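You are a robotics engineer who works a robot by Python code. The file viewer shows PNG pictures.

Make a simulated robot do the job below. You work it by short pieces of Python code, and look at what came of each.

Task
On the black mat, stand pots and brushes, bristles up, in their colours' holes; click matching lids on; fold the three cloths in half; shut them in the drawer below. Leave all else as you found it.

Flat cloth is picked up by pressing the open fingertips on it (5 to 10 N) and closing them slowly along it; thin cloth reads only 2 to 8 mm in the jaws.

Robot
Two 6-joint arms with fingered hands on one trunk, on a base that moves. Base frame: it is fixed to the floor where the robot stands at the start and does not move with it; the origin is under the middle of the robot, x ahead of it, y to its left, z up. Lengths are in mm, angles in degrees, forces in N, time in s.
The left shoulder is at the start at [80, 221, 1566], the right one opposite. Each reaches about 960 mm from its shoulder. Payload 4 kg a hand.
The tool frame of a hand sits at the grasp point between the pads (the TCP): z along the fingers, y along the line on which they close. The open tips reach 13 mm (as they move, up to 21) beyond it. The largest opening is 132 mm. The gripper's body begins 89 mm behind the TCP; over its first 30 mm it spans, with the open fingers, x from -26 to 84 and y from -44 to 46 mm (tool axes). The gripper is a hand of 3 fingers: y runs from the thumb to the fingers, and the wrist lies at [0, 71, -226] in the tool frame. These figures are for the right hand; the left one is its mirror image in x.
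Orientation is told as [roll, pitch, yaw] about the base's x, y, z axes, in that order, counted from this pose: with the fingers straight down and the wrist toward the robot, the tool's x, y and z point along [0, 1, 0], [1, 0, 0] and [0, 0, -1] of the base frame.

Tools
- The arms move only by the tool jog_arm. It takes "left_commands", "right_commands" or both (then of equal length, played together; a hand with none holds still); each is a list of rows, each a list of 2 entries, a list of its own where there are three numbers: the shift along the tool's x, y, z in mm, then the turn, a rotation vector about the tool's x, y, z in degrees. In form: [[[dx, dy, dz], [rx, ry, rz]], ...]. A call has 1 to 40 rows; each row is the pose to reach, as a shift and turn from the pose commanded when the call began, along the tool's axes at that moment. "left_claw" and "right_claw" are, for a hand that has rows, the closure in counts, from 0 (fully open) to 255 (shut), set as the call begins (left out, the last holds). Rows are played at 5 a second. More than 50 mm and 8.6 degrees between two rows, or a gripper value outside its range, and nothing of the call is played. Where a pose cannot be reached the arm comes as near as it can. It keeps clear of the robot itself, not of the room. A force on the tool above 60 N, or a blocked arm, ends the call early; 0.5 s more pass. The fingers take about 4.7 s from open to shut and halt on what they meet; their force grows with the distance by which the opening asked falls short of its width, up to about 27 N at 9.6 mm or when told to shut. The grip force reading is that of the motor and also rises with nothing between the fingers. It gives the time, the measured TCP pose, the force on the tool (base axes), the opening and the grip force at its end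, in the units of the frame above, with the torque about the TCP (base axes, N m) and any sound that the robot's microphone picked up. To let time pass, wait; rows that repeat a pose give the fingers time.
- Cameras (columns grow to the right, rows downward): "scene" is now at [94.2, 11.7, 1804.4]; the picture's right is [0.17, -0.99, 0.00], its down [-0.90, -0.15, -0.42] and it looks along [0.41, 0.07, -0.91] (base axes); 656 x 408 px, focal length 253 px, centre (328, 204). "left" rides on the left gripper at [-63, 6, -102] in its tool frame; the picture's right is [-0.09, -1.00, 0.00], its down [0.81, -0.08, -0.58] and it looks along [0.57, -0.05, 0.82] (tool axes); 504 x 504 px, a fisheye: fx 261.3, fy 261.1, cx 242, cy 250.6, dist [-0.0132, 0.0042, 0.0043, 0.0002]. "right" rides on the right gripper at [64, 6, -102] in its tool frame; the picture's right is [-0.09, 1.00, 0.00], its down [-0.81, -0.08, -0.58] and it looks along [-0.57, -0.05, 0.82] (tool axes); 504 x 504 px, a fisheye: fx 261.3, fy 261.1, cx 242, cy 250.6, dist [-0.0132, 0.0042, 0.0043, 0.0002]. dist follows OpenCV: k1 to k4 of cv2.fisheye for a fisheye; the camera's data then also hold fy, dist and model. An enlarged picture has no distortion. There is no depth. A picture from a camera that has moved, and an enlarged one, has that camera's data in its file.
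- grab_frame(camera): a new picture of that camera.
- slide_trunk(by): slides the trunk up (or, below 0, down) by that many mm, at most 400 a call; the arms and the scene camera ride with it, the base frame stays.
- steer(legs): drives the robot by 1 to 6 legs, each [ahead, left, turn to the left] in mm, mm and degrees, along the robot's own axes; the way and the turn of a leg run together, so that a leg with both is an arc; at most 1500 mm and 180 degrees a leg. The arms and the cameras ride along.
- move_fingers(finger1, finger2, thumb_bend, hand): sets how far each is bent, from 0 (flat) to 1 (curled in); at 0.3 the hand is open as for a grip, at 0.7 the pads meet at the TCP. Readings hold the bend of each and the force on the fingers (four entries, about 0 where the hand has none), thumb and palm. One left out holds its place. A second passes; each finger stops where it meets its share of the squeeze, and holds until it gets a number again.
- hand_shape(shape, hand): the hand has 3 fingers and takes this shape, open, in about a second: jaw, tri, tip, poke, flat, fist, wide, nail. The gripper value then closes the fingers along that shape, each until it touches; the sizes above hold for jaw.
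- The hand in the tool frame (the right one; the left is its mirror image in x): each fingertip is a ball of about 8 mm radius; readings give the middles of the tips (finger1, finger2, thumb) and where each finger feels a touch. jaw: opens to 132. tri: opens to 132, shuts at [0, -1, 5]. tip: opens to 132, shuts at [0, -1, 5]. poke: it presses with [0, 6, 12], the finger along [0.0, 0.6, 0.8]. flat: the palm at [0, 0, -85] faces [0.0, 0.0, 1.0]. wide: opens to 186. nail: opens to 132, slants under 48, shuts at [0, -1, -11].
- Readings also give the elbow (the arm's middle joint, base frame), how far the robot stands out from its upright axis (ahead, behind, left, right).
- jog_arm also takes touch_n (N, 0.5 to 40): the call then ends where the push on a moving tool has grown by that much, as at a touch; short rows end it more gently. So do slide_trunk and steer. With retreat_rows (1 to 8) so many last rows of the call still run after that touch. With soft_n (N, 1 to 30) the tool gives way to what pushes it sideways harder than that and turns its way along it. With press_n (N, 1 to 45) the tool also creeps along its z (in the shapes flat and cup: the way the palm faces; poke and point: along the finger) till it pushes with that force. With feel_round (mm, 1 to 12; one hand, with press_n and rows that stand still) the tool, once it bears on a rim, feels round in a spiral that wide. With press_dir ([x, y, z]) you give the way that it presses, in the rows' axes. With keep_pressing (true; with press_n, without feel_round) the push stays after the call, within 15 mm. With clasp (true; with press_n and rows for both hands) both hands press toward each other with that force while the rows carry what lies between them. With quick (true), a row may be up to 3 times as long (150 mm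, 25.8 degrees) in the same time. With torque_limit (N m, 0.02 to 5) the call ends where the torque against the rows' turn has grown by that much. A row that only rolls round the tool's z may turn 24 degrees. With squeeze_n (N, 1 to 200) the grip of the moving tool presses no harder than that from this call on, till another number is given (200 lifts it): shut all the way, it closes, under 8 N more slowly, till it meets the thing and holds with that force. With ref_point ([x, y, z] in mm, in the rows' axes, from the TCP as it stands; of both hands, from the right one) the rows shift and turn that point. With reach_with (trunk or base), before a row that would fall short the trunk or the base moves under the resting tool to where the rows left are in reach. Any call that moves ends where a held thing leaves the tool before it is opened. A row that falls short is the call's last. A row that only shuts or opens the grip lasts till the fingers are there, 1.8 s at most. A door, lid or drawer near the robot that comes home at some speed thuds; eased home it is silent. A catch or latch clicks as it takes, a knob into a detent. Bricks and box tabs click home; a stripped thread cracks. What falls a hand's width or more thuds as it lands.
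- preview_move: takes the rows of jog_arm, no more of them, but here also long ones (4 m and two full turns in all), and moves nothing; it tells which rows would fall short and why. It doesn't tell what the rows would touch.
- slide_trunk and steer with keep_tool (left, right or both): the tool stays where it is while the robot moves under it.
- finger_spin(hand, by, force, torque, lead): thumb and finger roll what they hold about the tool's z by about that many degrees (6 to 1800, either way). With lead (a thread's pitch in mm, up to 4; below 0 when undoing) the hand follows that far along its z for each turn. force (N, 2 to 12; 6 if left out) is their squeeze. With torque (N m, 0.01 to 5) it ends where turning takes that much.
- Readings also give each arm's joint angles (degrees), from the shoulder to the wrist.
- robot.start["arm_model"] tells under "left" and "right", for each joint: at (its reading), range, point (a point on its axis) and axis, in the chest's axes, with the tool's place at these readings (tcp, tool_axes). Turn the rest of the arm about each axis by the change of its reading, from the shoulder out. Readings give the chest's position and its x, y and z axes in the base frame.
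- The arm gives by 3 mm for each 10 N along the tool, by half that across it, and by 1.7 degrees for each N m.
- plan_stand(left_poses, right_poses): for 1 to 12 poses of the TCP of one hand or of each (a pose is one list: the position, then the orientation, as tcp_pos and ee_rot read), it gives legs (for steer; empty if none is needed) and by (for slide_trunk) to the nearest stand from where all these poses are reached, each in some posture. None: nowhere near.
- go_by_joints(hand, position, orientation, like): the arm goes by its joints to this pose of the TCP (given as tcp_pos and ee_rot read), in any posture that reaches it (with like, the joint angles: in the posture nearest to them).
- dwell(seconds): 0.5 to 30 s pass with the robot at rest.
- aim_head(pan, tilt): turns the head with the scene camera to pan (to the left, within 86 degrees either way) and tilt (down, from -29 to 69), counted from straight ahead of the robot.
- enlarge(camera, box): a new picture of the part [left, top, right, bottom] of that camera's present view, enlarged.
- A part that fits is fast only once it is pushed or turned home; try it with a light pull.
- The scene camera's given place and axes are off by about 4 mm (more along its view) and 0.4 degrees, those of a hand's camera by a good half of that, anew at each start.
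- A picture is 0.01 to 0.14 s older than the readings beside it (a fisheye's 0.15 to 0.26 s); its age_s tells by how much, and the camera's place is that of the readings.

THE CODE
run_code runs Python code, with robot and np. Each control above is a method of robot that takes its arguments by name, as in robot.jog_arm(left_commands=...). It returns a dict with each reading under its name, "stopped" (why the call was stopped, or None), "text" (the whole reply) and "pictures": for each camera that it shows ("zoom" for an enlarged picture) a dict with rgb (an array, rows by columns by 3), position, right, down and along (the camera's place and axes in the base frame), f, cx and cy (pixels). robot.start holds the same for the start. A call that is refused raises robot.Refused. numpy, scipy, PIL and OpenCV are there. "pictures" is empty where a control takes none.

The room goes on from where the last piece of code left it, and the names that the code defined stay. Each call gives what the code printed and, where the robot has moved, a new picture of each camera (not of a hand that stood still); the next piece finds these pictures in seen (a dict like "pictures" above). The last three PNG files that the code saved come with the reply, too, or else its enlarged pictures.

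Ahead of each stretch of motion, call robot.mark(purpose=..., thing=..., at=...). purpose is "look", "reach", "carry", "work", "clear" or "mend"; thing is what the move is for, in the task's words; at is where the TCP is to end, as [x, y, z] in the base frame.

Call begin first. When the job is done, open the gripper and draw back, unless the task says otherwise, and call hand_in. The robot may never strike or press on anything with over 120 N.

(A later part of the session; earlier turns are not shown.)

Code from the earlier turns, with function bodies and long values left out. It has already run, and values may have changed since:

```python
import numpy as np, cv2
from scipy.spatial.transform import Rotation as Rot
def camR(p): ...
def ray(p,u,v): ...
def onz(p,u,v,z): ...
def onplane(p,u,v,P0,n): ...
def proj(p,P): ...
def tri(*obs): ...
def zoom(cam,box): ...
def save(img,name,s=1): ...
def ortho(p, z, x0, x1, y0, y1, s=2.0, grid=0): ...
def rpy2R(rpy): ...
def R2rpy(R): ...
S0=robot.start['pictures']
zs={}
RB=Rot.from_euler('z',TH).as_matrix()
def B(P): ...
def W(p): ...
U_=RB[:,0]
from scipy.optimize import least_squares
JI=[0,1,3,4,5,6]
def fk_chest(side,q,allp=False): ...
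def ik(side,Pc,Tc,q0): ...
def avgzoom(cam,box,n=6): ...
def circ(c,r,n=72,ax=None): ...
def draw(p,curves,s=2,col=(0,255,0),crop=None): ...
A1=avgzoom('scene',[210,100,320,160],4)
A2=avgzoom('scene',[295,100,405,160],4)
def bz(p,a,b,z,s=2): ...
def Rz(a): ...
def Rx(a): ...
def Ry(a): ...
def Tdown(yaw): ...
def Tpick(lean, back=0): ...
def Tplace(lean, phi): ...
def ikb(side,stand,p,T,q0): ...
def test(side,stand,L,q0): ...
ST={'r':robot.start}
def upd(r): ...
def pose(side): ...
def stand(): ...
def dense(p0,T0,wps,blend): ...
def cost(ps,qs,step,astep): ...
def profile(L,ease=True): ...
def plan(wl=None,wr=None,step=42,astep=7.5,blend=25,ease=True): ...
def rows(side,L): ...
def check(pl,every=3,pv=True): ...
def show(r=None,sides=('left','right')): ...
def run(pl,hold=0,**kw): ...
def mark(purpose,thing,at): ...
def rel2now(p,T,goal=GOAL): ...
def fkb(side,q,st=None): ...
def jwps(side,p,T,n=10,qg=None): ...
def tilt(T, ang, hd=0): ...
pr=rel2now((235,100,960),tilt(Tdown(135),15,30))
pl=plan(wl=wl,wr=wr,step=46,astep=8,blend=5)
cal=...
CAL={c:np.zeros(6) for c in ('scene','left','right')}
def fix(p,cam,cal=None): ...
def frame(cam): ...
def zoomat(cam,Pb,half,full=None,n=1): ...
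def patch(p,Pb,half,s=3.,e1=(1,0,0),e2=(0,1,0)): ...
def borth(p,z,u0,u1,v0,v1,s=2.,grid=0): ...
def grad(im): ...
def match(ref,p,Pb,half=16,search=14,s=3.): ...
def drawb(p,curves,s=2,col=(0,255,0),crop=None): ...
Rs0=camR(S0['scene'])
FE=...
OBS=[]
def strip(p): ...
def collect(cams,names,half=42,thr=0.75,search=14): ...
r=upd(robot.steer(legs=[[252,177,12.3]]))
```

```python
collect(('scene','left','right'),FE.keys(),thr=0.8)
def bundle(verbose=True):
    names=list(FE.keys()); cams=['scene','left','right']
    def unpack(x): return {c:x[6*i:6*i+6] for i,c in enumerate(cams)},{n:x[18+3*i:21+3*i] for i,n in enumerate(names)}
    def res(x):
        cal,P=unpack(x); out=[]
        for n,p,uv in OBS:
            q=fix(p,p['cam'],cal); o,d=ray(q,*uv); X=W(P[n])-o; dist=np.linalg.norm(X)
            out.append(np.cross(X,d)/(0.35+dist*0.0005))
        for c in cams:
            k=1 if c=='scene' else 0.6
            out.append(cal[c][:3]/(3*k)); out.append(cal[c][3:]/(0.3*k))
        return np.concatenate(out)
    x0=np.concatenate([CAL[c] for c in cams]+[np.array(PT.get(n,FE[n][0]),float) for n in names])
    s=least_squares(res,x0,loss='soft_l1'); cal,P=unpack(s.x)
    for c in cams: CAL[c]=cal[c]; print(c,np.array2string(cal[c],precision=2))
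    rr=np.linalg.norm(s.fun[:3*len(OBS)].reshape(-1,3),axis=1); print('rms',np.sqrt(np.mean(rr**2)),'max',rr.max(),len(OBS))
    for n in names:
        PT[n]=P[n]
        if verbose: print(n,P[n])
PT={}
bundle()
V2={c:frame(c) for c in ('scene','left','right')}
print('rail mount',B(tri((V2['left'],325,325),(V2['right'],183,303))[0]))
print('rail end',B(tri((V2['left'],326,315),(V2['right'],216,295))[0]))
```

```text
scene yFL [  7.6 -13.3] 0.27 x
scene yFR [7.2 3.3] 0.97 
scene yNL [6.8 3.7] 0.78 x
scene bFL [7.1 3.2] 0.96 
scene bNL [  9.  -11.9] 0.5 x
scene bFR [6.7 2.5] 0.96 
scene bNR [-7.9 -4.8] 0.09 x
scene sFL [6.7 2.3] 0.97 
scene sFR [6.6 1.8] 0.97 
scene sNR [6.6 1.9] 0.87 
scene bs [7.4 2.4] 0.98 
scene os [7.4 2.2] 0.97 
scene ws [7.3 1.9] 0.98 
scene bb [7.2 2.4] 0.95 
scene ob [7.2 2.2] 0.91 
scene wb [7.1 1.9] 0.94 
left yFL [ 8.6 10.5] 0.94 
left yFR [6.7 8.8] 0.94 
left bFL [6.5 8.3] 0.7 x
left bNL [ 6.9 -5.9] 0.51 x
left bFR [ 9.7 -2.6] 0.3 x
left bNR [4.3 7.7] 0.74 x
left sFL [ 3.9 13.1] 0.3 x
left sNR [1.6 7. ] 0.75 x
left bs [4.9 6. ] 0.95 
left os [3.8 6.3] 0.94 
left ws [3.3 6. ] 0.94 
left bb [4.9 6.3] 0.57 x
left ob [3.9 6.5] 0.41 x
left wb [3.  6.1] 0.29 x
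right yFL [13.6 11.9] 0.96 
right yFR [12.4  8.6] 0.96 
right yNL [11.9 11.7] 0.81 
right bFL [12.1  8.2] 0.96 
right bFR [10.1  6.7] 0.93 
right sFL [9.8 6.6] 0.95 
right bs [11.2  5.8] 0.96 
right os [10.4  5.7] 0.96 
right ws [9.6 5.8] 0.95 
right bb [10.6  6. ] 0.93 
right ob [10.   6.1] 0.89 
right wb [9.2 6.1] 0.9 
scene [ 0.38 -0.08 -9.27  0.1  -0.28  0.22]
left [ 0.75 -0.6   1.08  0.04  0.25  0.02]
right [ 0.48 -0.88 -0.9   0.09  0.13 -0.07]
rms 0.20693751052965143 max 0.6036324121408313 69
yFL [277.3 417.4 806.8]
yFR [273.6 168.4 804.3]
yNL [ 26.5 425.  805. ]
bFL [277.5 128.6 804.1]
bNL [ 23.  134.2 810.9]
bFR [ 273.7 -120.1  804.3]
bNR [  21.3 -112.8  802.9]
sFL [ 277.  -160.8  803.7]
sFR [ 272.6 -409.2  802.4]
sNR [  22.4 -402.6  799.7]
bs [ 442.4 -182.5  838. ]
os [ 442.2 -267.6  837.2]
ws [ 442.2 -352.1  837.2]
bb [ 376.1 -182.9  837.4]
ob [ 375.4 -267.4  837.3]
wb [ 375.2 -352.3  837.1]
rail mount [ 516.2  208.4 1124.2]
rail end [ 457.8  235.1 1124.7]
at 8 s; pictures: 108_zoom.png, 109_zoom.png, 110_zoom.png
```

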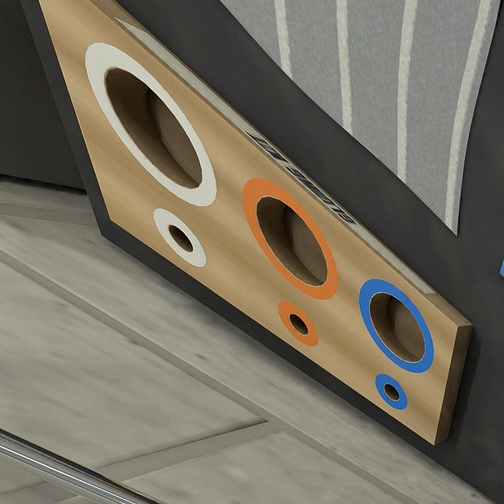

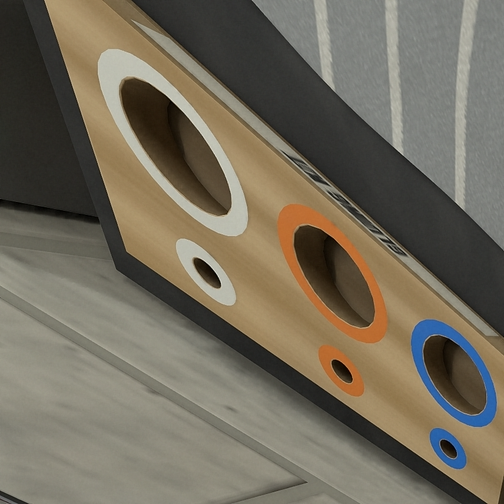

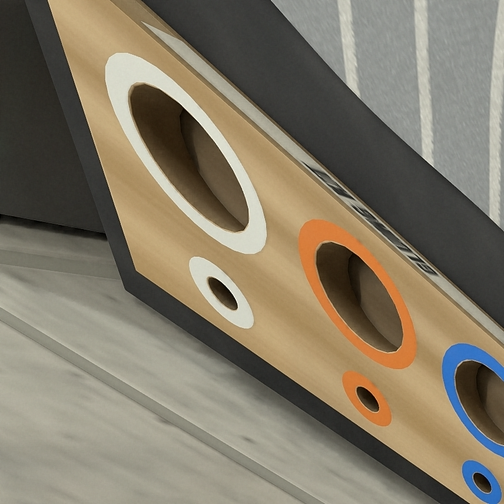

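```python
NOBS0=sum(1 for o in OBS)  # all so far
mark('reach','orange pot',(228,100,961))
r=upd(robot.slide_trunk(by=-280)); show(r)
```

```text
t 12.2 stopped None stand [-302.5   65.6    0.4 1285.4]
 left: p=[122.4 320.1 917.4] rpy=[  13.1   15.2 -137.9] F=[-0.3  0.8 -0.6] M=[-0.08 -0.09 -0.06] w=53.8 gf=0.1 ff=[0.0, 0.0, 0.0, 0.1, 0.1, 0.0] q=[  -3.7  -15.3  146.7  -27.8  -80.9 -140. ]
 right: p=[228.3 100.3 961.6] rpy=[-14.5   3.9 135. ] F=[ 0.1 -0.   0.5] M=[-0.01  0.03  0.  ] w=74.6 gf=0.1 ff=[0.1, 0.1, 0.1, 0.1, 0.0, 0.0] q=[ -38.    22.9  113.3  -44.5 -108.2 -117.1]
at 12 s; pictures: scene, right, left
```

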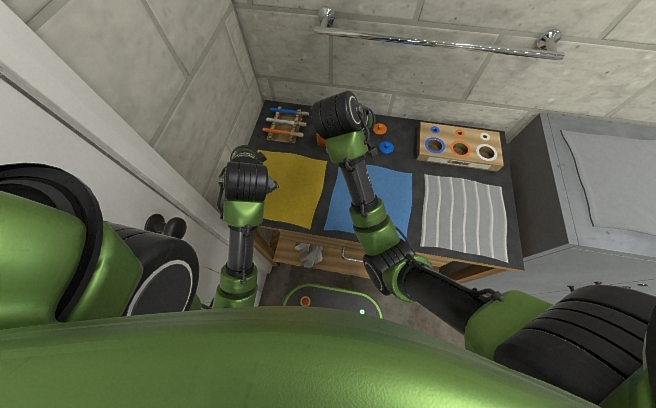

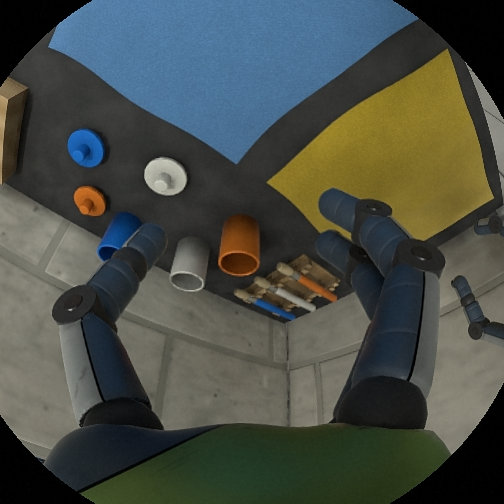

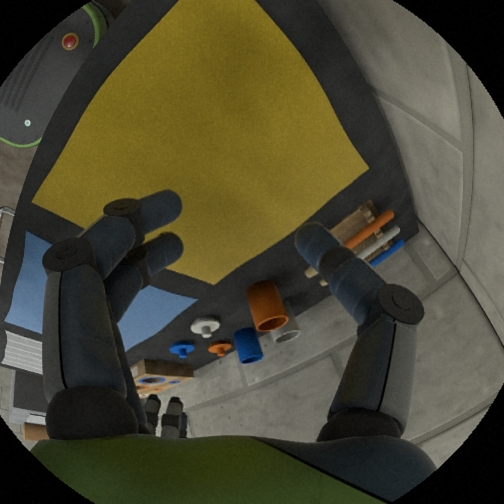

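```python
REFUV={n:proj(ref,W(P)) for n,(P,ref) in FE.items()}
REF0={n:FE[n][1] for n in FE}
def refresh():
    for n in FE:
        ref=fix(REF0[n],REF0[n]['cam']); z=837.3 if n in('bs','os','ws','bb','ob','wb') else 804
        FE[n]=(tuple(B(onz(ref,*REFUV[n],z))),ref)
refresh()
collect(('scene','left','right'),FE.keys(),half=50,thr=0.85,search=6)
bundle(); refresh()
```

```text
scene yFL [-0.3 -1.2] 0.63 x
scene yFR [-0.2 -0.4] 0.85 
scene bFL [-1.4  3.2] 0.33 x
scene bNL [ 0.6 -0.6] 0.36 x
scene bFR [-0.2 -0. ] 0.96 
scene sFL [-0.2  0.1] 0.96 
scene sFR [-0.1  1. ] 0.97 
scene sNR [1.  0.9] 0.92 
scene bs [-0.5  0.1] 0.96 
scene os [-0.5  0.3] 0.96 
scene ws [-0.5  0.5] 0.96 
scene bb [-0.4  0.1] 0.94 
scene ob [-0.3  0.3] 0.91 
scene wb [-0.3  0.4] 0.94 
left yFL [-2.9 -1.4] 0.94 
left yFR [-3.4  5.3] 0.94 
left sFR [-2.8  4.9] 0.13 x
left wb [-4.3 -1.7] 0.0 x
right yFL [-0.4  0.4] 0.12 x
right yFR [ 0.7 -2.1] 0.95 
right bFL [ 0.7 -1.4] 0.95 
right bNL [ 4.8 -1.6] 0.3 x
right bFR [0.7 2.5] 0.92 
right sFL [0.7 3.5] 0.9 
scene [ 1.37 -0.16 -9.28  0.18 -0.15  0.16]
left [ 1.36  0.97  3.36 -0.01  0.22 -0.06]
right [-2.07 -1.56  0.06  0.06 -0.04 -0.23]
rms 0.791446701025833 max 3.211927825604353 86
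yFL [281.5 416.1 802.2]
yFR [278.8 166.1 799.3]
yNL [ 29.7 423.1 800.8]
bFL [281.8 125.6 800.9]
bNL [-3004.9 -1205.8  6840.1]
bFR [ 278.3 -123.9  800.9]
bNR [  24.1 -116.5  800.8]
sFL [ 281.8 -164.8  800.3]
sFR [ 276.3 -413.9  800.9]
sNR [  24.9 -406.7  799.3]
bs [ 446.1 -186.2  837.2]
os [ 446.2 -271.6  836.3]
ws [ 446.1 -356.4  836.5]
bb [ 380.  -186.8  836. ]
ob [ 379.4 -271.6  835.9]
wb [ 379.1 -356.7  836. ]
at 12 s; pictures: 151_zoom.png, 152_zoom.png, 153_zoom.png
```

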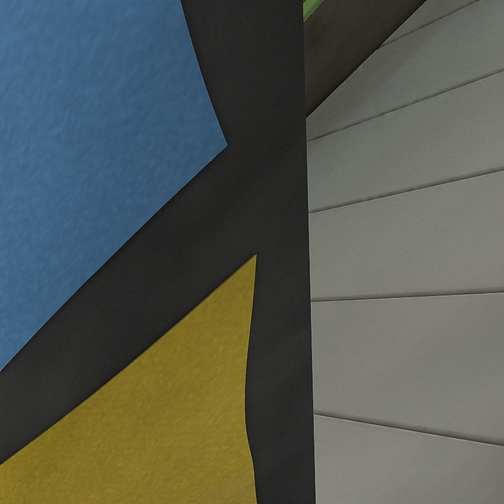

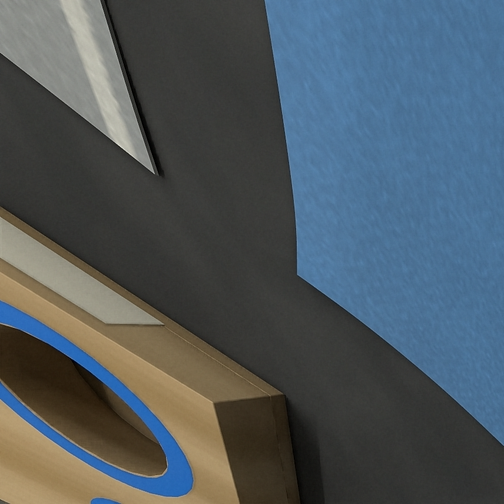

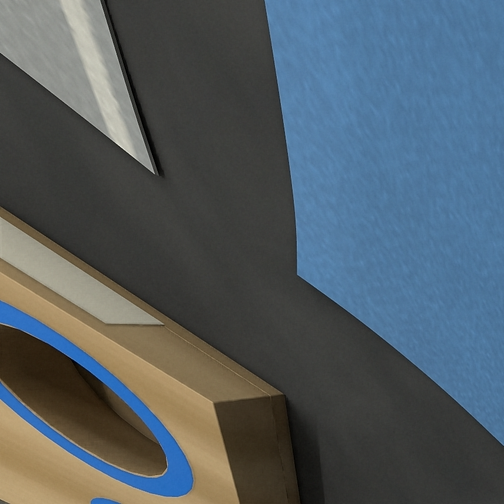

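```python
FE.pop('bNL',None); PT.pop('bNL',None); OBS[:]=[o for o in OBS if o[0]!='bNL']
def sid(p):
    if 'sid' in p: return p['sid']
    u=B(p.get('raw',p)['position'])[0]
    return 0 if (u<-400 if p['cam']=='scene' else u<0) else 1
SO=np.zeros(3)
_fix=fix
def fixs(p,cam,cal=None,so=None):
    q=_fix(p,cam,cal); q['sid']=sid(dict(p,cam=cam))
    if q['sid']==0:
        so=SO if so is None else so; Rr=Rz(so[2]); q['position']=Rr@q['position']+RB@np.array([so[0],so[1],0])
        for k_ in('right','down','along'): q[k_]=Rr@q[k_]
    return q
def bundle(verbose=True):
    global SO
    names=list(FE.keys()); cams=['scene','left','right']
    def unpack(x): return {c:x[6*i:6*i+6] for i,c in enumerate(cams)},x[18:21],{n:x[21+3*i:24+3*i] for i,n in enumerate(names)}
    pre=[]
    for n,p,uv in OBS:
        raw=p.get('raw',p); o,d=ray(raw,*uv); pre.append((names.index(n),cams.index(p['cam']),o,p['Rbase'],p['Rbase'].T@d,sid(p)))
    ni=np.array([a[0] for a in pre]); ci=np.array([a[1] for a in pre]); o=np.array([a[2] for a in pre]); Rb=np.array([a[3] for a in pre]); dc=np.array([a[4] for a in pre]); s0=np.array([a[5]==0 for a in pre])
    def res(x):
        c=x[:18].reshape(3,6); so=x[18:21]; P=W(x[21:].reshape(-1,3))
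        dR=Rot.from_rotvec(np.radians(c[:,3:])).as_matrix()
        d=np.einsum('nij,njk,nk->ni',Rb,dR[ci],dc); oo=o+np.einsum('nij,nj->ni',Rb,c[ci,:3])
        Rr=Rz(so[2]); d[s0]=d[s0]@Rr.T; oo[s0]=oo[s0]@Rr.T+RB@np.array([so[0],so[1],0])
        X=P[ni]-oo; dist=np.linalg.norm(X,axis=1)
        kk=np.array([1,.6,.6])[:,None]
        return np.r_[(np.cross(X,d)/(0.35+dist*0.0005)[:,None]).ravel(),(c[:,:3]/(np.array([3,3,6])*kk)).ravel(),(c[:,3:]/(0.3*kk)).ravel(),so/[20,20,2]]
    x0=np.concatenate([CAL[c] for c in cams]+[SO]+[np.array(PT.get(n,FE[n][0]),float) for n in names])
    s=least_squares(res,x0,loss='soft_l1'); cal,SO,P=unpack(s.x)
    for c in cams: CAL[c]=cal[c]; print(c,np.array2string(cal[c],precision=2))
    rr=np.linalg.norm(s.fun[:3*len(OBS)].reshape(-1,3),axis=1); print('SO',np.array2string(SO,precision=2),'rms',np.sqrt(np.mean(rr**2)),'max',rr.max(),len(OBS))
    print([(OBS[i][0],OBS[i][1]['cam'],i,round(rr[i],1)) for i in np.argsort(-rr)[:6]])
    for n in names:
        PT[n]=P[n]
        if verbose: print(n,P[n])
bundle()
```

```text
scene [ -0.87   3.02 -13.95   0.36  -0.11   0.18]
left [ 2.08 -0.08  0.93 -0.08  0.32  0.02]
right [-0.86 -0.78 -1.61 -0.07 -0.11 -0.28]
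SO [-2.49 -0.9  -0.03] rms 0.558399343213606 max 2.2753436208964306 85
[('yFR', 'left', np.int64(52), np.float64(2.3)), ('sFL', 'right', np.int64(84), np.float64(1.6)), ('bFR', 'right', np.int64(83), np.float64(1.6)), ('yFR', 'left', np.int64(80), np.float64(1.3)), ('yFR', 'right', np.int64(57), np.float64(1.2)), ('yFL', 'left', np.int64(15), np.float64(1.1))]
yFL [282.2 418.8 801.7]
yFR [279.  167.3 799.3]
yNL [ 28.9 426.1 799.3]
bFL [282.3 126.8 800.2]
bFR [ 278.7 -124.2  800.3]
bNR [  22.7 -116.6  799.7]
sFL [ 282.2 -165.4  799.7]
sFR [ 276.6 -416.2  800.1]
sNR [  23.4 -408.5  798.1]
bs [ 448.1 -187.3  836.2]
os [ 448.1 -273.2  835.4]
ws [ 448.1 -358.7  835.5]
bb [ 381.1 -187.6  835.4]
ob [ 380.4 -273.   835.4]
wb [ 380.2 -358.8  835.3]
at 12 s; pictures: none, as the robot has not moved
```

```python
fix=fixs; ZM=799.
def refresh():
    for n in FE:
        ref=fix(REF0[n],REF0[n]['cam']); z=835.4 if n in('bs','os','ws','bb','ob','wb') else 800
        FE[n]=(tuple(B(onz(ref,*REFUV[n],z))),ref)
refresh()
A1f=fix(A1,'scene'); A2f=fix(A2,'scene')
POT={}
for n,(top,lft,rgt,botfront) in dict(o=((608,435),(547,437),(670,433),(643,577)),w=((682,281),(622,283),(742,279),(712,424)),b=((929,229),(870,231),(988,227),(950,373))).items():
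    bf=bz(A1f,*botfront,ZM); t=B(onplane(A1f,top[0]/2,top[1]/2,W(bf+[23,0,0]),U_)); POT[n]=t; print(n,t,bz(A1f,*lft,t[2])-bz(A1f,*rgt,t[2]))
from scipy.ndimage import map_coordinates
def edgepts(p,c,r,rng=2.5,n=90,ax=None,arc=None):
    img=cv2.GaussianBlur(p['rgb'].astype(np.float32),(0,0),0.8)
    rs=np.arange(-rng,rng+.01,0.1); out=[]
    ring=circ((0,0,0),1,n+1,ax)[:-1]
    for k_,e in enumerate(ring):
        if arc is not None and not arc(e): continue
        P=W(np.array(c)+(r+rs)[:,None]*e); uv=proj(p,P)-0.5
        if uv.min()<1 or uv[:,0].max()>img.shape[1]-2 or uv[:,1].max()>img.shape[0]-2: continue
        val=np.stack([map_coordinates(img[...,ch],[uv[:,1],uv[:,0]],order=1) for ch in range(3)],1)
        g=np.linalg.norm(val[4:]-val[:-4],axis=1); g=np.convolve(g,np.ones(3)/3,'same'); i=g.argmax()
        if 1<i<len(g)-2: out.append((uv[i+2]+0.5,g[i]))
    if not out: return np.zeros((0,2))
    gm=np.median([o[1] for o in out]); return np.array([o[0] for o in out if o[1]>0.35*gm])
def fitcirc(ps,c,r,free='xyr',rngs=(4,2,1.2),arc=None):
    c=np.array(c,float)
    for rng in rngs:
        rays=[]
        for p in ps:
            for uv in edgepts(p,c,r,rng,arc=arc):
                o,d=ray(p,*uv); rays.append(np.r_[B(o),d@RB])
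        rays=np.array(rays)
        def un(x):
            cc=c.copy(); cc[:2]=x[:2]; k_=2; rr=r
            if 'z' in free: cc[2]=x[k_]; k_+=1
            if 'r' in free: rr=x[k_]
            return cc,rr
        def res(x):
            cc,rr=un(x); t=(cc[2]-rays[:,2])/rays[:,5]; X=rays[:,:2]+t[:,None]*rays[:,3:5]
            return np.linalg.norm(X-cc[:2],axis=1)-rr
        x0=list(c[:2])+([c[2]] if 'z' in free else [])+([r] if 'r' in free else [])
        s=least_squares(res,x0,loss='cauchy',f_scale=0.3); c,r=un(s.x)
    return c,r,float(np.mean(np.abs(s.fun)<0.4)),len(rays)
Fr=frame('right'); Fl=frame('left'); ims=[]
PV={}
for n in 'owb':
    PV[n]=(zoomat('right',POT[n]-[0,0,20],45,Fr,2),zoomat('left',POT[n]-[0,0,20],45,Fl,2))
    ims.append(np.vstack([drawb(p,[circ(POT[n],24.4),circ(POT[n]*[1,1,0]+[0,0,ZM],24.4)],1) for p in PV[n]]))
save(np.hstack(ims),'a.png')
```

```text
o [354.2 193.1 859.8] [ 0.5 49.4 -0. ]
w [434.4 167.6 859.4] [ 0.4 49.5  0. ]
b [457.2  65.9 859.6] [ 0.4 49.2  0. ]
at 12 s; pictures: a.png
```

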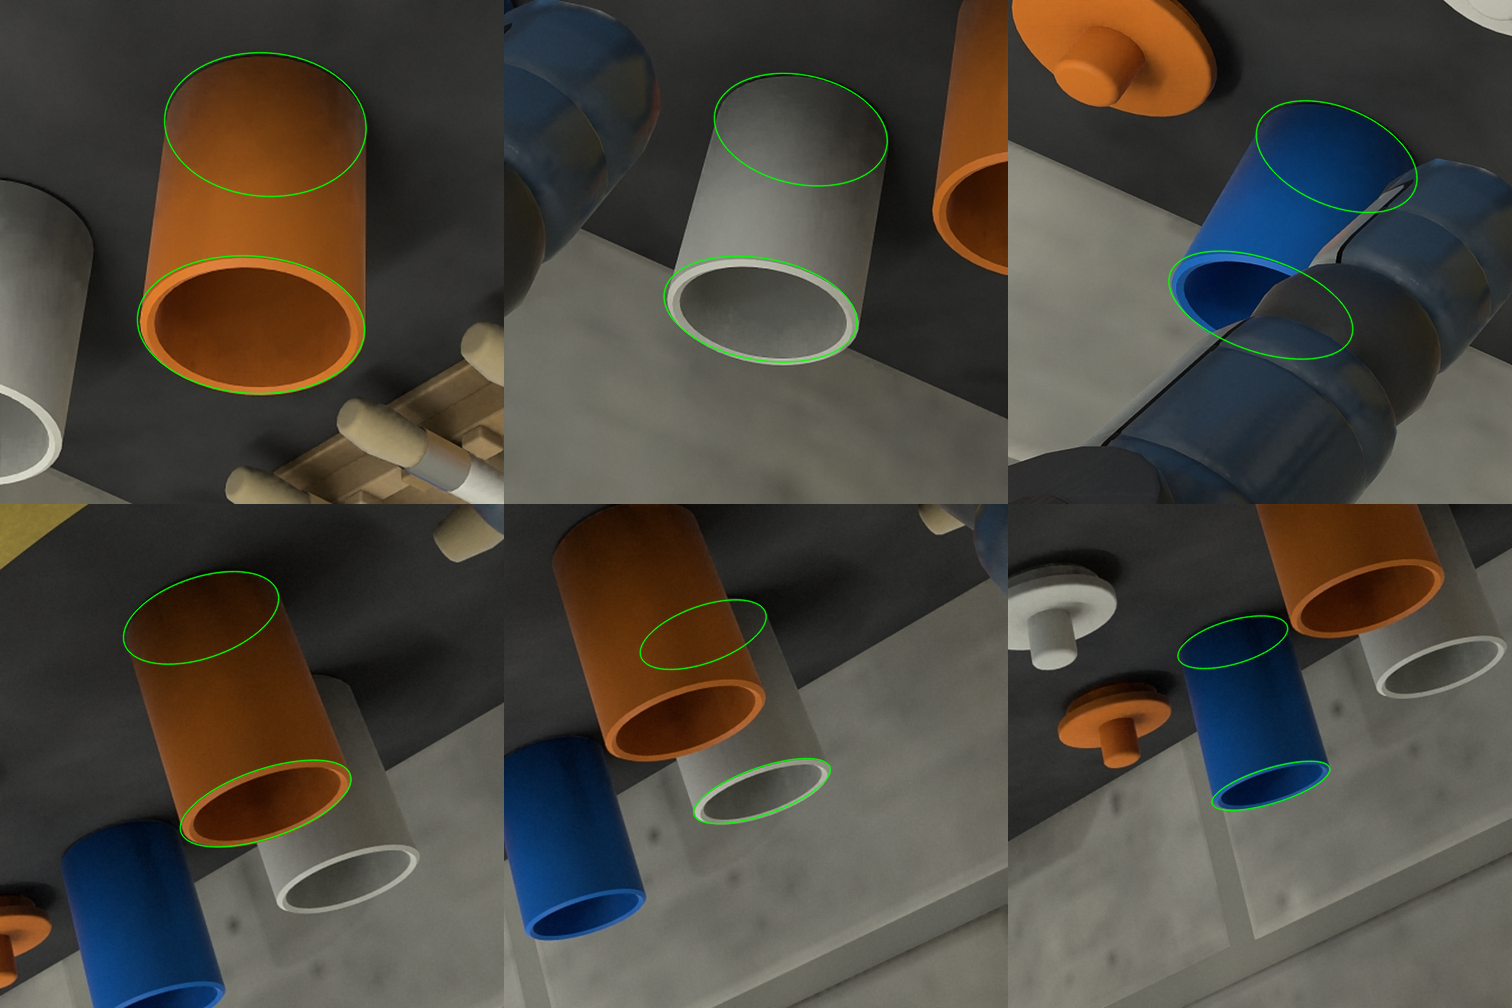

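```python
pR,TR=pose('right')
def toolplane(p,x0,s=3):
    ys=np.arange(-100,100,1/s); zz=np.arange(-130,30,1/s); Y,Z=np.meshgrid(ys,zz)
    P=W(pR+np.stack([np.full_like(Y,x0),Y,Z],-1)@TR.T); uv=(proj(p,P)-.5).astype(np.float32)
    im=cv2.remap(np.ascontiguousarray(p['rgb']),uv[...,0],uv[...,1],cv2.INTER_CUBIC)
    for y in range(-100,100,20): cv2.line(im,(int((y+100)*s),0),(int((y+100)*s),im.shape[0]),(0,160,0),1); cv2.putText(im,str(y),(int((y+100)*s)+2,12),0,.4,(255,255,0),1)
    for z in range(-120,30,20): cv2.line(im,(0,int((z+130)*s)),(im.shape[1],int((z+130)*s)),(0,160,0),1); cv2.putText(im,str(z),(2,int((z+130)*s)-2),0,.4,(255,255,0),1)
    return im
save(np.hstack([toolplane(Fr,0),toolplane(Fr,12)]),'a.png')
Fs=frame('scene')
zr=zoomat('scene',(480,200,1124),55,Fs); save(zr,'b.png',1.5)
V2f={c:fix(V2[c],c) for c in V2}
print('rail mount',B(tri((V2f['left'],325,325),(V2f['right'],183,303),(Fs,326,17))[0]))
print('rail end',B(tri((V2f['left'],326,315),(V2f['right'],216,295),(Fs,314,30))[0]))
print('mat far corners',bz(A1f,59,253,ZM),bz(A2f,1101,177,ZM))
hb=B(onplane(A2f,736/2,379/2,W([380.4+25,0,0]),U_)); print('hole floor',hb)
print('wall corner',B(tri((Fr,288,372),(V2f['right'],285,280))[0]))
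save(zoomat('scene',(150,100,1150),70,Fs),'c.png',1.5)
```

```text
rail mount [ 519.9  209.3 1125.4]
rail end [ 461.8  234.4 1124.7]
mat far corners [523.1 460.3 799. ] [ 520.2 -454.4  799. ]
hole floor [ 405.4 -278.3  807.6]
wall corner [586.9 545.2 889.1]
at 12 s; pictures: a.png, b.png, c.png
```

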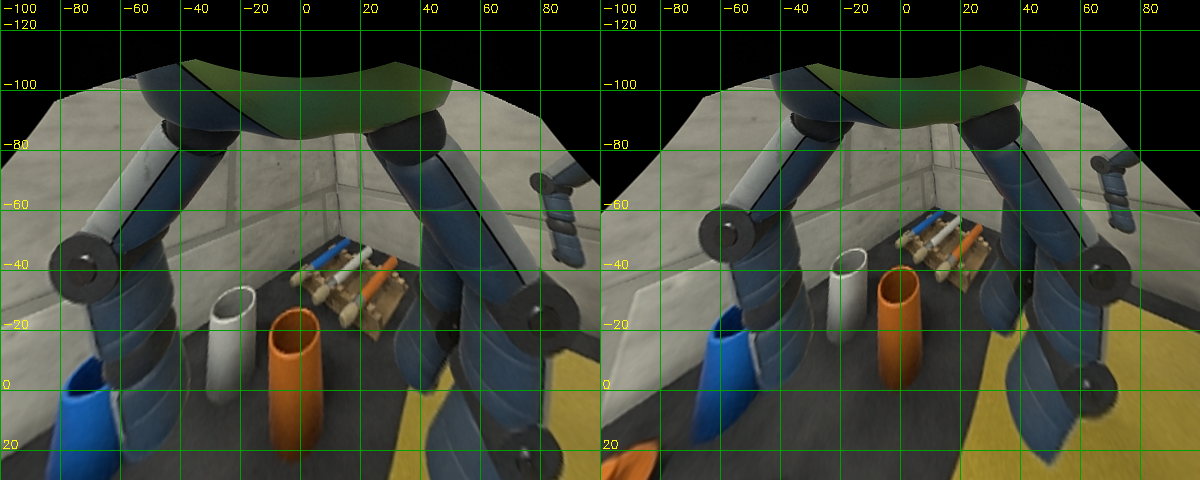

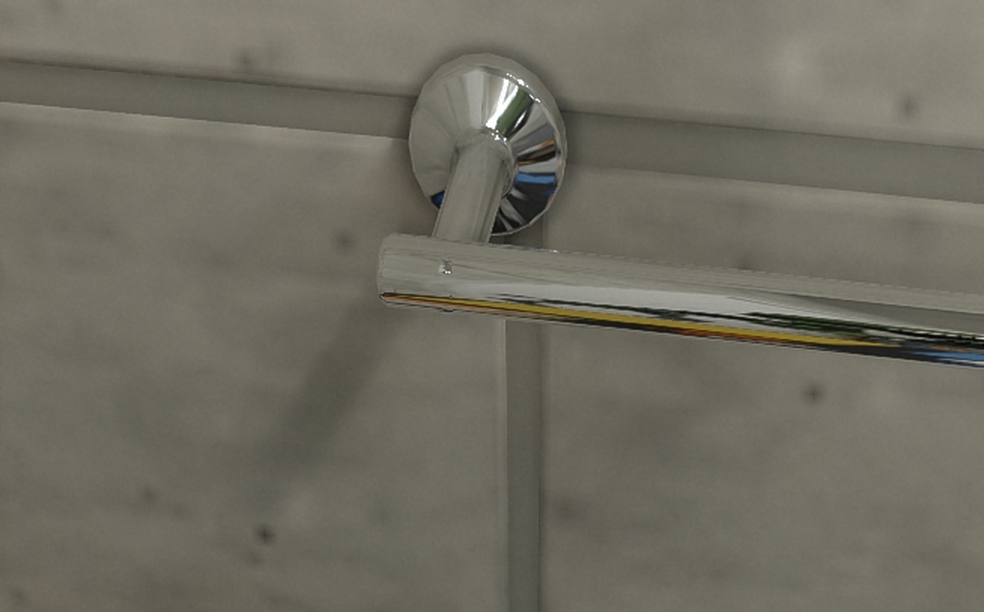

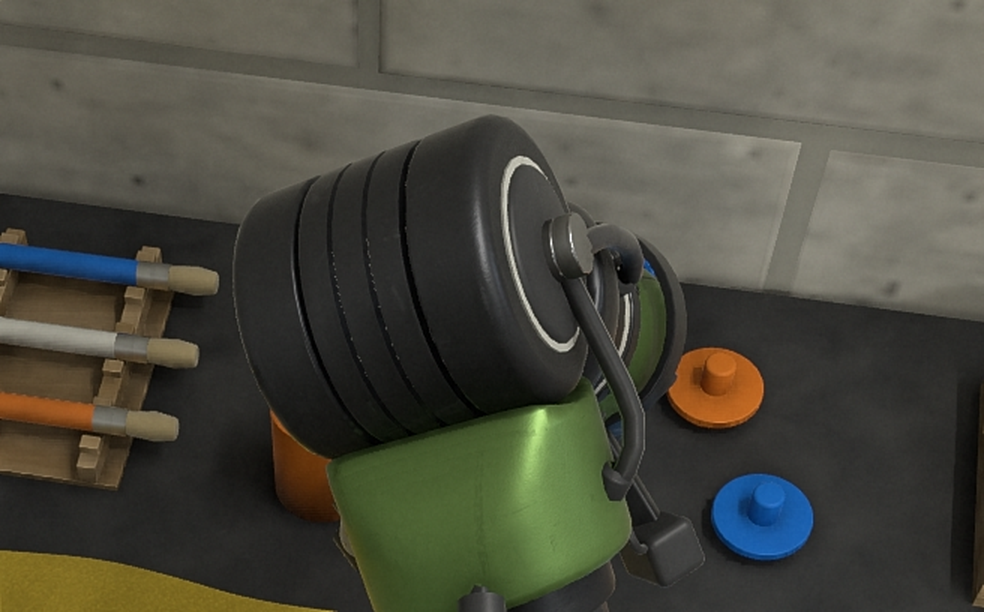

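```python
col=r'''
def hand_spheres(side,w):
    S=[]; ty=w/2+8; ky=49+w*0.125; tz=5
    for x,sg in ((12,1),(-12,1),(0,-1)):
        tip=np.array([x,sg*ty,tz]); kn=np.array([x,sg*ky,-52]); ba=np.array([x,sg*32,-92]); 
        for t in np.linspace(0,1,6): S.append((*(tip+(kn-tip)*t),8+3*t+(1.0 if 0<t<1 else 0),'tip' if t<0.3 else 'fing'))
        for t in (.33,.66,1): S.append((*(kn+(ba-kn)*t),11,'fing'))
    S+=[(0,20,-110,27,'body'),(0,-18,-110,27,'body'),(0,0,-128,36,'body'),(0,10,-152,42,'body'),(0,32,-180,44,'body'),(0,71,-226,64,'wrist')]
    m=1 if side=='right' else -1
    S+=[(m*68,6,-108,20,'cam'),(m*48,6,-128,13,'cam')]
    return np.array([s[:4] for s in S],float),[s[4] for s in S]
def sd_box(P,lo,hi):
    c=(np.array(lo)+hi)/2; h=(np.array(hi)-lo)/2; q=np.abs(P-c)-h
    return np.linalg.norm(np.maximum(q,0),axis=1)+np.minimum(q.max(1),0)
def sd_cyl(P,c,r,z0,z1):
    q=np.stack([np.linalg.norm(P[:,:2]-np.array(c)[:2],axis=1)-r,np.abs(P[:,2]-(z0+z1)/2)-(z1-z0)/2],1)
    return np.linalg.norm(np.maximum(q,0),axis=1)+np.minimum(q.max(1),0)
def sd_cap(P,a,b,r):
    a=np.array(a,float);b=np.array(b,float); t=np.clip((P-a)@(b-a)/((b-a)@(b-a)),0,1); return np.linalg.norm(P-a-t[:,None]*(b-a),axis=1)-r
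OB={'wall':('box',(528,-2000,0),(700,1000,2500)),'lwall':('box',(-1000,468,0),(700,700,2500)),'dframe':('box',(-60,448,0),(45,500,2500)),
'knob':('cap',(-100,470,1020),(-100,420,1020),28),'rail':('cap',(462,235,1125),(462,-390,1125),9),'mat':('box',(2,-455,775),(523,461,799.5)),
'cab':('box',(60,-1300,0),(528,-500,900)),'holder':('box',(333,-410,799),(476,-137,835.5)),'rack':('box',(332,296,799),(470,402,805))}
def sdf(o,P): return {'box':sd_box,'cyl':sd_cyl,'cap':sd_cap}[o[0]](P,*o[1:])
def body(side,p,T,w,el=None,wr=None):
    S,nm=hand_spheres(side,w); P=np.array(p)+S[:,:3]@T.T; R=S[:,3]
    if el is not None:
        t=np.linspace(0,.85,8)[:,None]; P=np.vstack([P,el+(wr-el)*t]); R=np.r_[R,[62]+[52]*7]; nm=nm+['arm']*8
    return P,R,nm
def clear(side,L,w,skip=(),thr=25,other=True,st=None,q=None,quiet=False):
    st=st or stand(); q=np.array(ST['r'][side+'_joint angles']) if q is None else q; best={}; emax=0; qs=[]
    os_='left' if side=='right' else 'right'
    if other:
        po,To=pose(os_); _,_,el,wr=ikb(os_,stand(),po,To,ST['r'][os_+'_joint angles']); Po,Ro,_=body(os_,po,To,ST['r'][os_+'_gripper_width'],el,wr)
    for i,(p,T) in enumerate(L):
        q,e,el,wr=ikb(side,st,p,T,q); emax=max(emax,e); qs.append(q[JI]); P,R,nm=body(side,p,T,w,el,wr)
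        ds={n:sdf(o,P)-R for n,o in OB.items() if n not in skip}
        if other: ds['other']=(np.linalg.norm(P[:,None]-Po[None],axis=2)-Ro[None]).min(1)-R
        for n,d in ds.items():
            j=d.argmin()
            if n not in best or d[j]<best[n][0]: best[n]=(round(float(d[j]),1),nm[j],i)
    qs=np.array(qs); out={n:b for n,b in sorted(best.items(),key=lambda x:x[1][0]) if b[0]<thr}
    if not quiet: print(f' {side} n={len(L)} ikerr={emax:.1f} qmin={qs.min(0).round()} qmax={qs.max(0).round()} dq={np.abs(np.diff(qs,axis=0)).max() if len(L)>1 else 0:.0f}',out)
    return q
'''
open('col.py','w').write(col); exec(col)
for n in 'owb': OB['pot'+n]=('cyl',POT[n].copy(),24,799,860)
LID={}
for n,(c,kt) in dict(w=((927,526),(921,501)),o=((1095,331),(1092,304)),b=((1170,473),(1167,446))).items():
    LID[n]=bz(A1f,*c,ZM+12); OB['lid'+n]=('cyl',LID[n].copy(),25,799,828); print(n,LID[n])
HB={'b':PT['bb'].copy(),'o':PT['ob'].copy(),'w':PT['wb'].copy()}; HS={'b':PT['bs'].copy(),'o':PT['os'].copy(),'w':PT['ws'].copy()}
def Tpot(yaw,tl): return Tdown(yaw)@Ry(tl)
print(Tpot(130,-15))
for yaw,tl in ((130,0),(130,-12),(145,0),(145,-12),(120,-15)):
    print(yaw,tl); T=Tpot(yaw,tl)
    for n in 'owb':
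        p=POT[n]*[1,1,0]+[0,0,852]; clear('right',[(p,T),(p+[0,0,30],T),(p+[-10,0,55],T)],70,skip=['pot'+n]+(['poto'] if n!='o' else []))
    clear('right',[(HB[n]*[1,1,0]+[0,0,z],T) for n in 'bow' for z in (905,859)],62)
```

```text
w [341.9  71.8 811. ]
o [443.4   1.3 811. ]
b [364.5 -29.7 811. ]
[[-0.7 -0.6  0.2]
 [-0.6  0.8  0.2]
 [-0.3  0.  -1. ]]
130 0
 right n=3 ikerr=0.0 qmin=[ -37.   52.   40.  -41.  -99. -101.] qmax=[-37.  54.  52. -40. -91. -95.] dq=7 {'potw': (17.7, 'fing', 0)}
 right n=3 ikerr=19.0 qmin=[-32.  68.  12. -41. -79. -92.] qmax=[-31.  72.  12. -40. -73. -88.] dq=4 {'rail': (2.2, 'wrist', 1)}
 right n=3 ikerr=1.8 qmin=[ -23.   59.   12.  -41.  -86. -108.] qmax=[-23.  67.  39. -38. -71. -96.] dq=14 {'rail': (-19.8, 'wrist', 1), 'wall': (22.6, 'fing', 0), 'potw': (23.8, 'fing', 0)}
 right n=6 ikerr=0.0 qmin=[  -2.   32.   76.  -31.  -92. -149.] qmax=[  15.   37.   85.  -22.  -77. -133.] dq=10 {'holder': (10.5, 'tip', 1)}
130 -12
 right n=3 ikerr=0.0 qmin=[-37.  42.  61. -40. -96. -98.] qmax=[-36.  43.  69. -39. -89. -93.] dq=5 {'potw': (19.1, 'tip', 0)}
 right n=3 ikerr=0.0 qmin=[-31.  53.  35. -39. -85. -97.] qmax=[-31.  56.  49. -38. -76. -90.] dq=8 {}
 right n=3 ikerr=0.0 qmin=[ -22.   47.   50.  -36.  -84. -107.] qmax=[ -22.   48.   60.  -35.  -76. -101.] dq=6 {'rail': (16.1, 'wrist', 1)}
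 right n=6 ikerr=0.0 qmin=[   1.   26.   82.  -23.  -87. -147.] qmax=[  19.   33.   93.  -12.  -73. -130.] dq=10 {'holder': (8.1, 'tip', 1)}
145 0
 right n=3 ikerr=0.0 qmin=[ -37.   48.   50.  -38.  -93. -115.] qmax=[ -36.   49.   60.  -38.  -85. -109.] dq=6 {'potw': (8.7, 'fing', 0)}
 right n=3 ikerr=7.7 qmin=[ -31.   62.   12.  -40.  -79. -111.] qmax=[ -31.   70.   32.  -37.  -65. -101.] dq=20 {'rail': (14.5, 'wrist', 1)}
 right n=3 ikerr=0.0 qmin=[ -23.   54.   34.  -35.  -81. -123.] qmax=[ -22.   56.   49.  -34.  -71. -116.] dq=9 {'rail': (-7.8, 'wrist', 1), 'wall': (12.5, 'fing', 1)}
 right n=6 ikerr=0.0 qmin=[  -1.   30.   78.  -23.  -87. -164.] qmax=[  17.   36.   88.  -12.  -74. -147.] dq=10 {'holder': (10.5, 'tip', 1)}
145 -12
 right n=3 ikerr=0.0 qmin=[ -36.   39.   66.  -34.  -89. -112.] qmax=[ -35.   40.   74.  -34.  -81. -107.] dq=5 {'potw': (9.7, 'tip', 0)}
 right n=3 ikerr=0.0 qmin=[ -30.   50.   44.  -33.  -78. -112.] qmax=[ -29.   51.   56.  -32.  -70. -106.] dq=7 {}
 right n=3 ikerr=0.0 qmin=[ -20.   45.   55.  -28.  -78. -122.] qmax=[ -20.   46.   64.  -27.  -69. -117.] dq=6 {'wall': (18.7, 'fing', 1), 'rail': (19.5, 'wrist', 1)}
 right n=6 ikerr=0.0 qmin=[   4.   26.   81.  -12.  -83. -162.] qmax=[  22.   33.   94.   -0.  -71. -145.] dq=9 {'holder': (8.1, 'tip', 1)}
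120 -15
 right n=3 ikerr=0.0 qmin=[ -38.   42.   60.  -42. -100.  -88.] qmax=[-37.  43.  69. -42. -93. -83.] dq=5 {}
 right n=3 ikerr=0.0 qmin=[-32.  53.  34. -41. -89. -86.] qmax=[-31.  56.  49. -41. -80. -79.] dq=8 {'potb': (24.2, 'fing', 0)}
 right n=3 ikerr=0.0 qmin=[-23.  47.  50. -39. -88. -96.] qmax=[-23.  48.  60. -38. -80. -91.] dq=6 {'lido': (20.4, 'tip', 0), 'rail': (21.2, 'wrist', 1), 'potw': (24.0, 'tip', 0)}
 right n=6 ikerr=0.0 qmin=[   0.   25.   84.  -28.  -89. -136.] qmax=[  19.   32.   94.  -17.  -74. -119.] dq=10 {'holder': (7.6, 'tip', 5)}
at 12 s; pictures: none, as the robot has not moved
```

```python
TP=Tpot(125,-14)
g=POT['o']*[1,1,0]+[0,0,851.5]
pl=plan(wr=[(g+[0,0,62],TP),(g,TP)],blend=22,step=36)
clear('right',pl['right'],75); 
mark('reach','orange pot',g)
r=run(pl,touch_n=None) if False else run(pl)
```

```text
right n=8 ikerr=0.0 qmin=[ -38.   25.   61.  -44. -107. -115.] qmax=[-37.  43. 109. -40. -91. -88.] dq=10 {'poto': (13.5, 'tip', 6), 'potw': (22.2, 'tip', 6)}
t 14.3 stopped None stand [-302.2   65.9    0.4 1285.5]
 right: p=[354.5 193.6 850.9] rpy=[-14.   0. 125.] F=[ 0.3 -0.8  0.6] M=[0.11 0.08 0.03] w=74.6 gf=0.1 ff=[0.1, 0.0, 0.0, 0.0, 0.1, 0.1] q=[-37.   41.3  62.1 -40.6 -91.  -87.8]
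  | right joints allow a turn about the tool's z of: [260.0, -80.0]
at 14 s; pictures: scene, right
```

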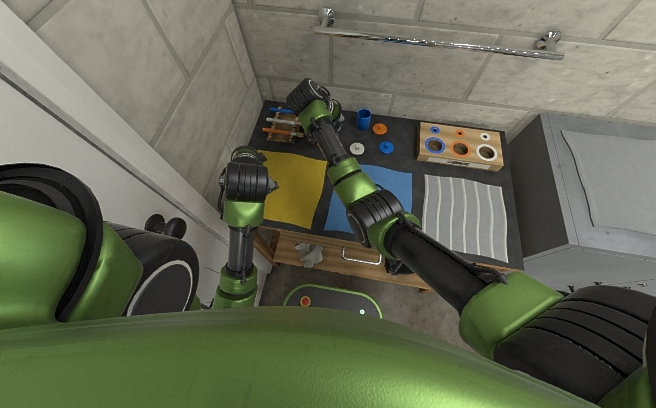

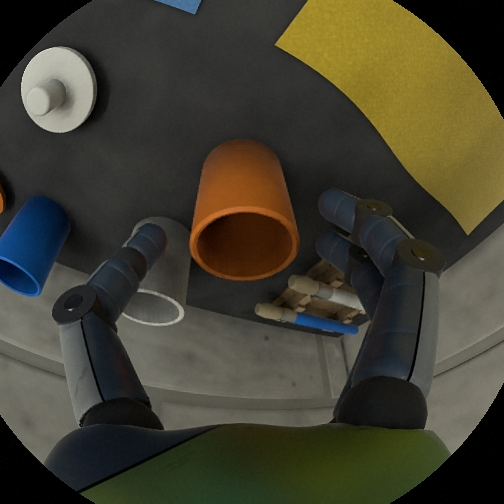

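```python
Fr=frame('right'); zp=zoomat('right',POT['o']-[0,0,15],85,Fr,2)
print('inner',fitcirc([zp],POT['o'],20.5,'xyr',(2,1.2,1)))
print('outer',fitcirc([zp],POT['o'],24,'xyr',(1.8,1.2,1)))
print('both views inner',fitcirc([zp,*PV['o']],POT['o'],20.5,'xyzr',(1.8,1.2,1)))
save(drawb(zp,[circ(POT['o'],24),circ(POT['o']*[1,1,0]+[0,0,799.5],24)],2),'a.png')
collect(('right',),['yFR','bFL'],half=50,thr=0.85,search=6)
```

```text
inner (array([352.8, 193.2, 859.8]), np.float64(21.17297663334657), 1.0, 90)
outer (array([352.8, 193.2, 859.8]), np.float64(24.306622027269942), 0.9887640449438202, 89)
both views inner (array([354.2, 193.5, 859.9]), np.float64(21.072536518587167), 0.9144385026737968, 187)
right yFR [-0.5  0.2] 0.93 
right bFL [-0.7  0.2] 0.59 x
at 14 s; pictures: a.png
```

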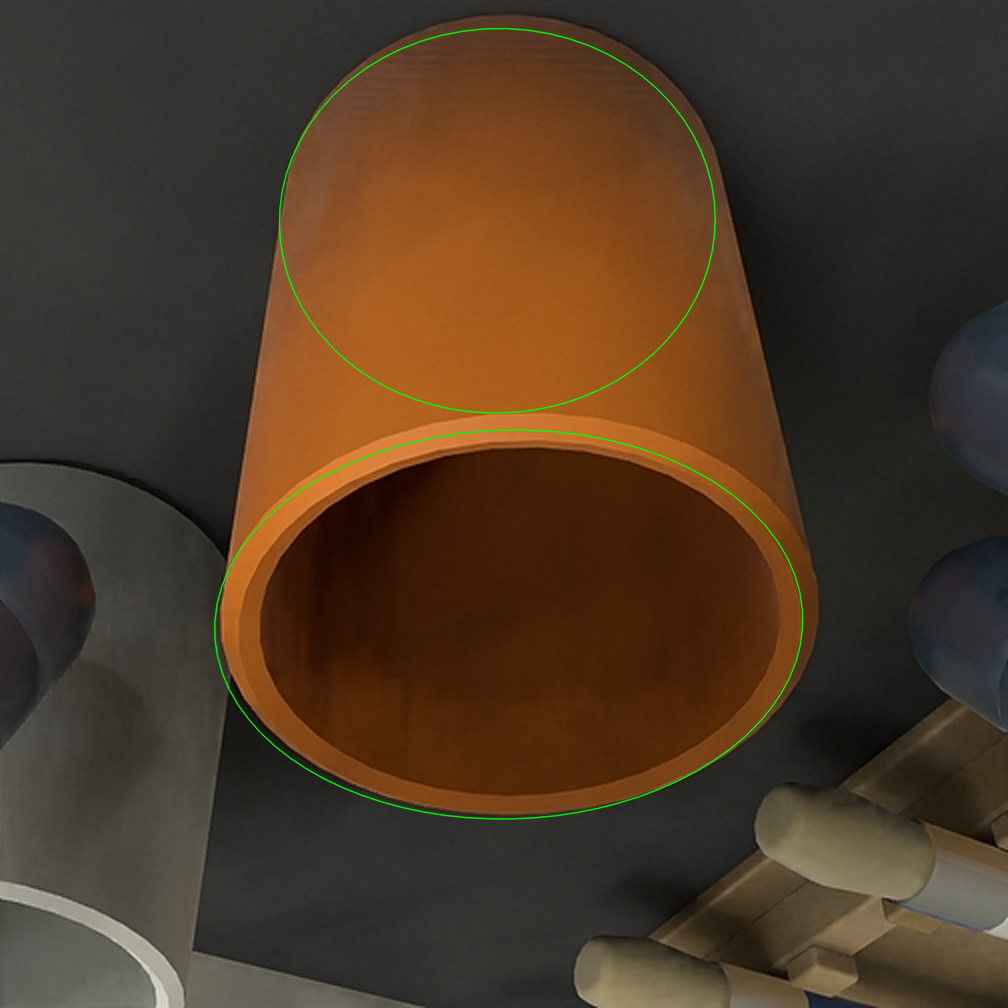

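```python
Z0=[[0,0,0],[0,0,0]]
def grip(side,claw,n=1,**kw):
    r=upd(robot.jog_arm(**{side+'_commands':[Z0]*n,side+'_claw':claw},**kw)); show(r,(side,)); print(r[side+'_fingertips']); return r
r=grip('right',255,squeeze_n=15)
Fr=frame('right'); zp=zoomat('right',POT['o']-[0,0,15],85,Fr,2)
print('inner',fitcirc([zp],POT['o'],21.1,'xyr',(2,1.2,1)))
save(drawb(zp,[circ(POT['o'],24),circ(POT['o']*[1,1,0]+[0,0,799.5],24)],2),'a.png')
```

```text
t 16.4 stopped None stand [-302.2   65.9    0.4 1285.5]
 right: p=[354.4 193.5 850.8] rpy=[-14.   0. 125.] F=[ 0.1 -0.4  0.6] M=[0.05 0.05 0.02] w=40.3 gf=15.1 ff=[7.6, 6.2, 0.0, 0.0, 13.5, 0.1] q=[-37.   41.3  62.1 -40.6 -91.  -87.8]
  | right_touch: [[10.6, 24.7, 5.9], [-8.2, 22.4, 4.6], [2.0, -22.0, 2.8]]
  | right joints allow a turn about the tool's z of: [260.0, -80.0]
[[11.8, 29.8, 5.9], [-11.4, 27.1, 4.8], [-0.4, -28.5, 2.7]]
inner (array([354.6, 194.9, 859.8]), np.float64(22.24800149641648), 0.9620253164556962, 79)
at 16 s; pictures: scene, right, a.png
```

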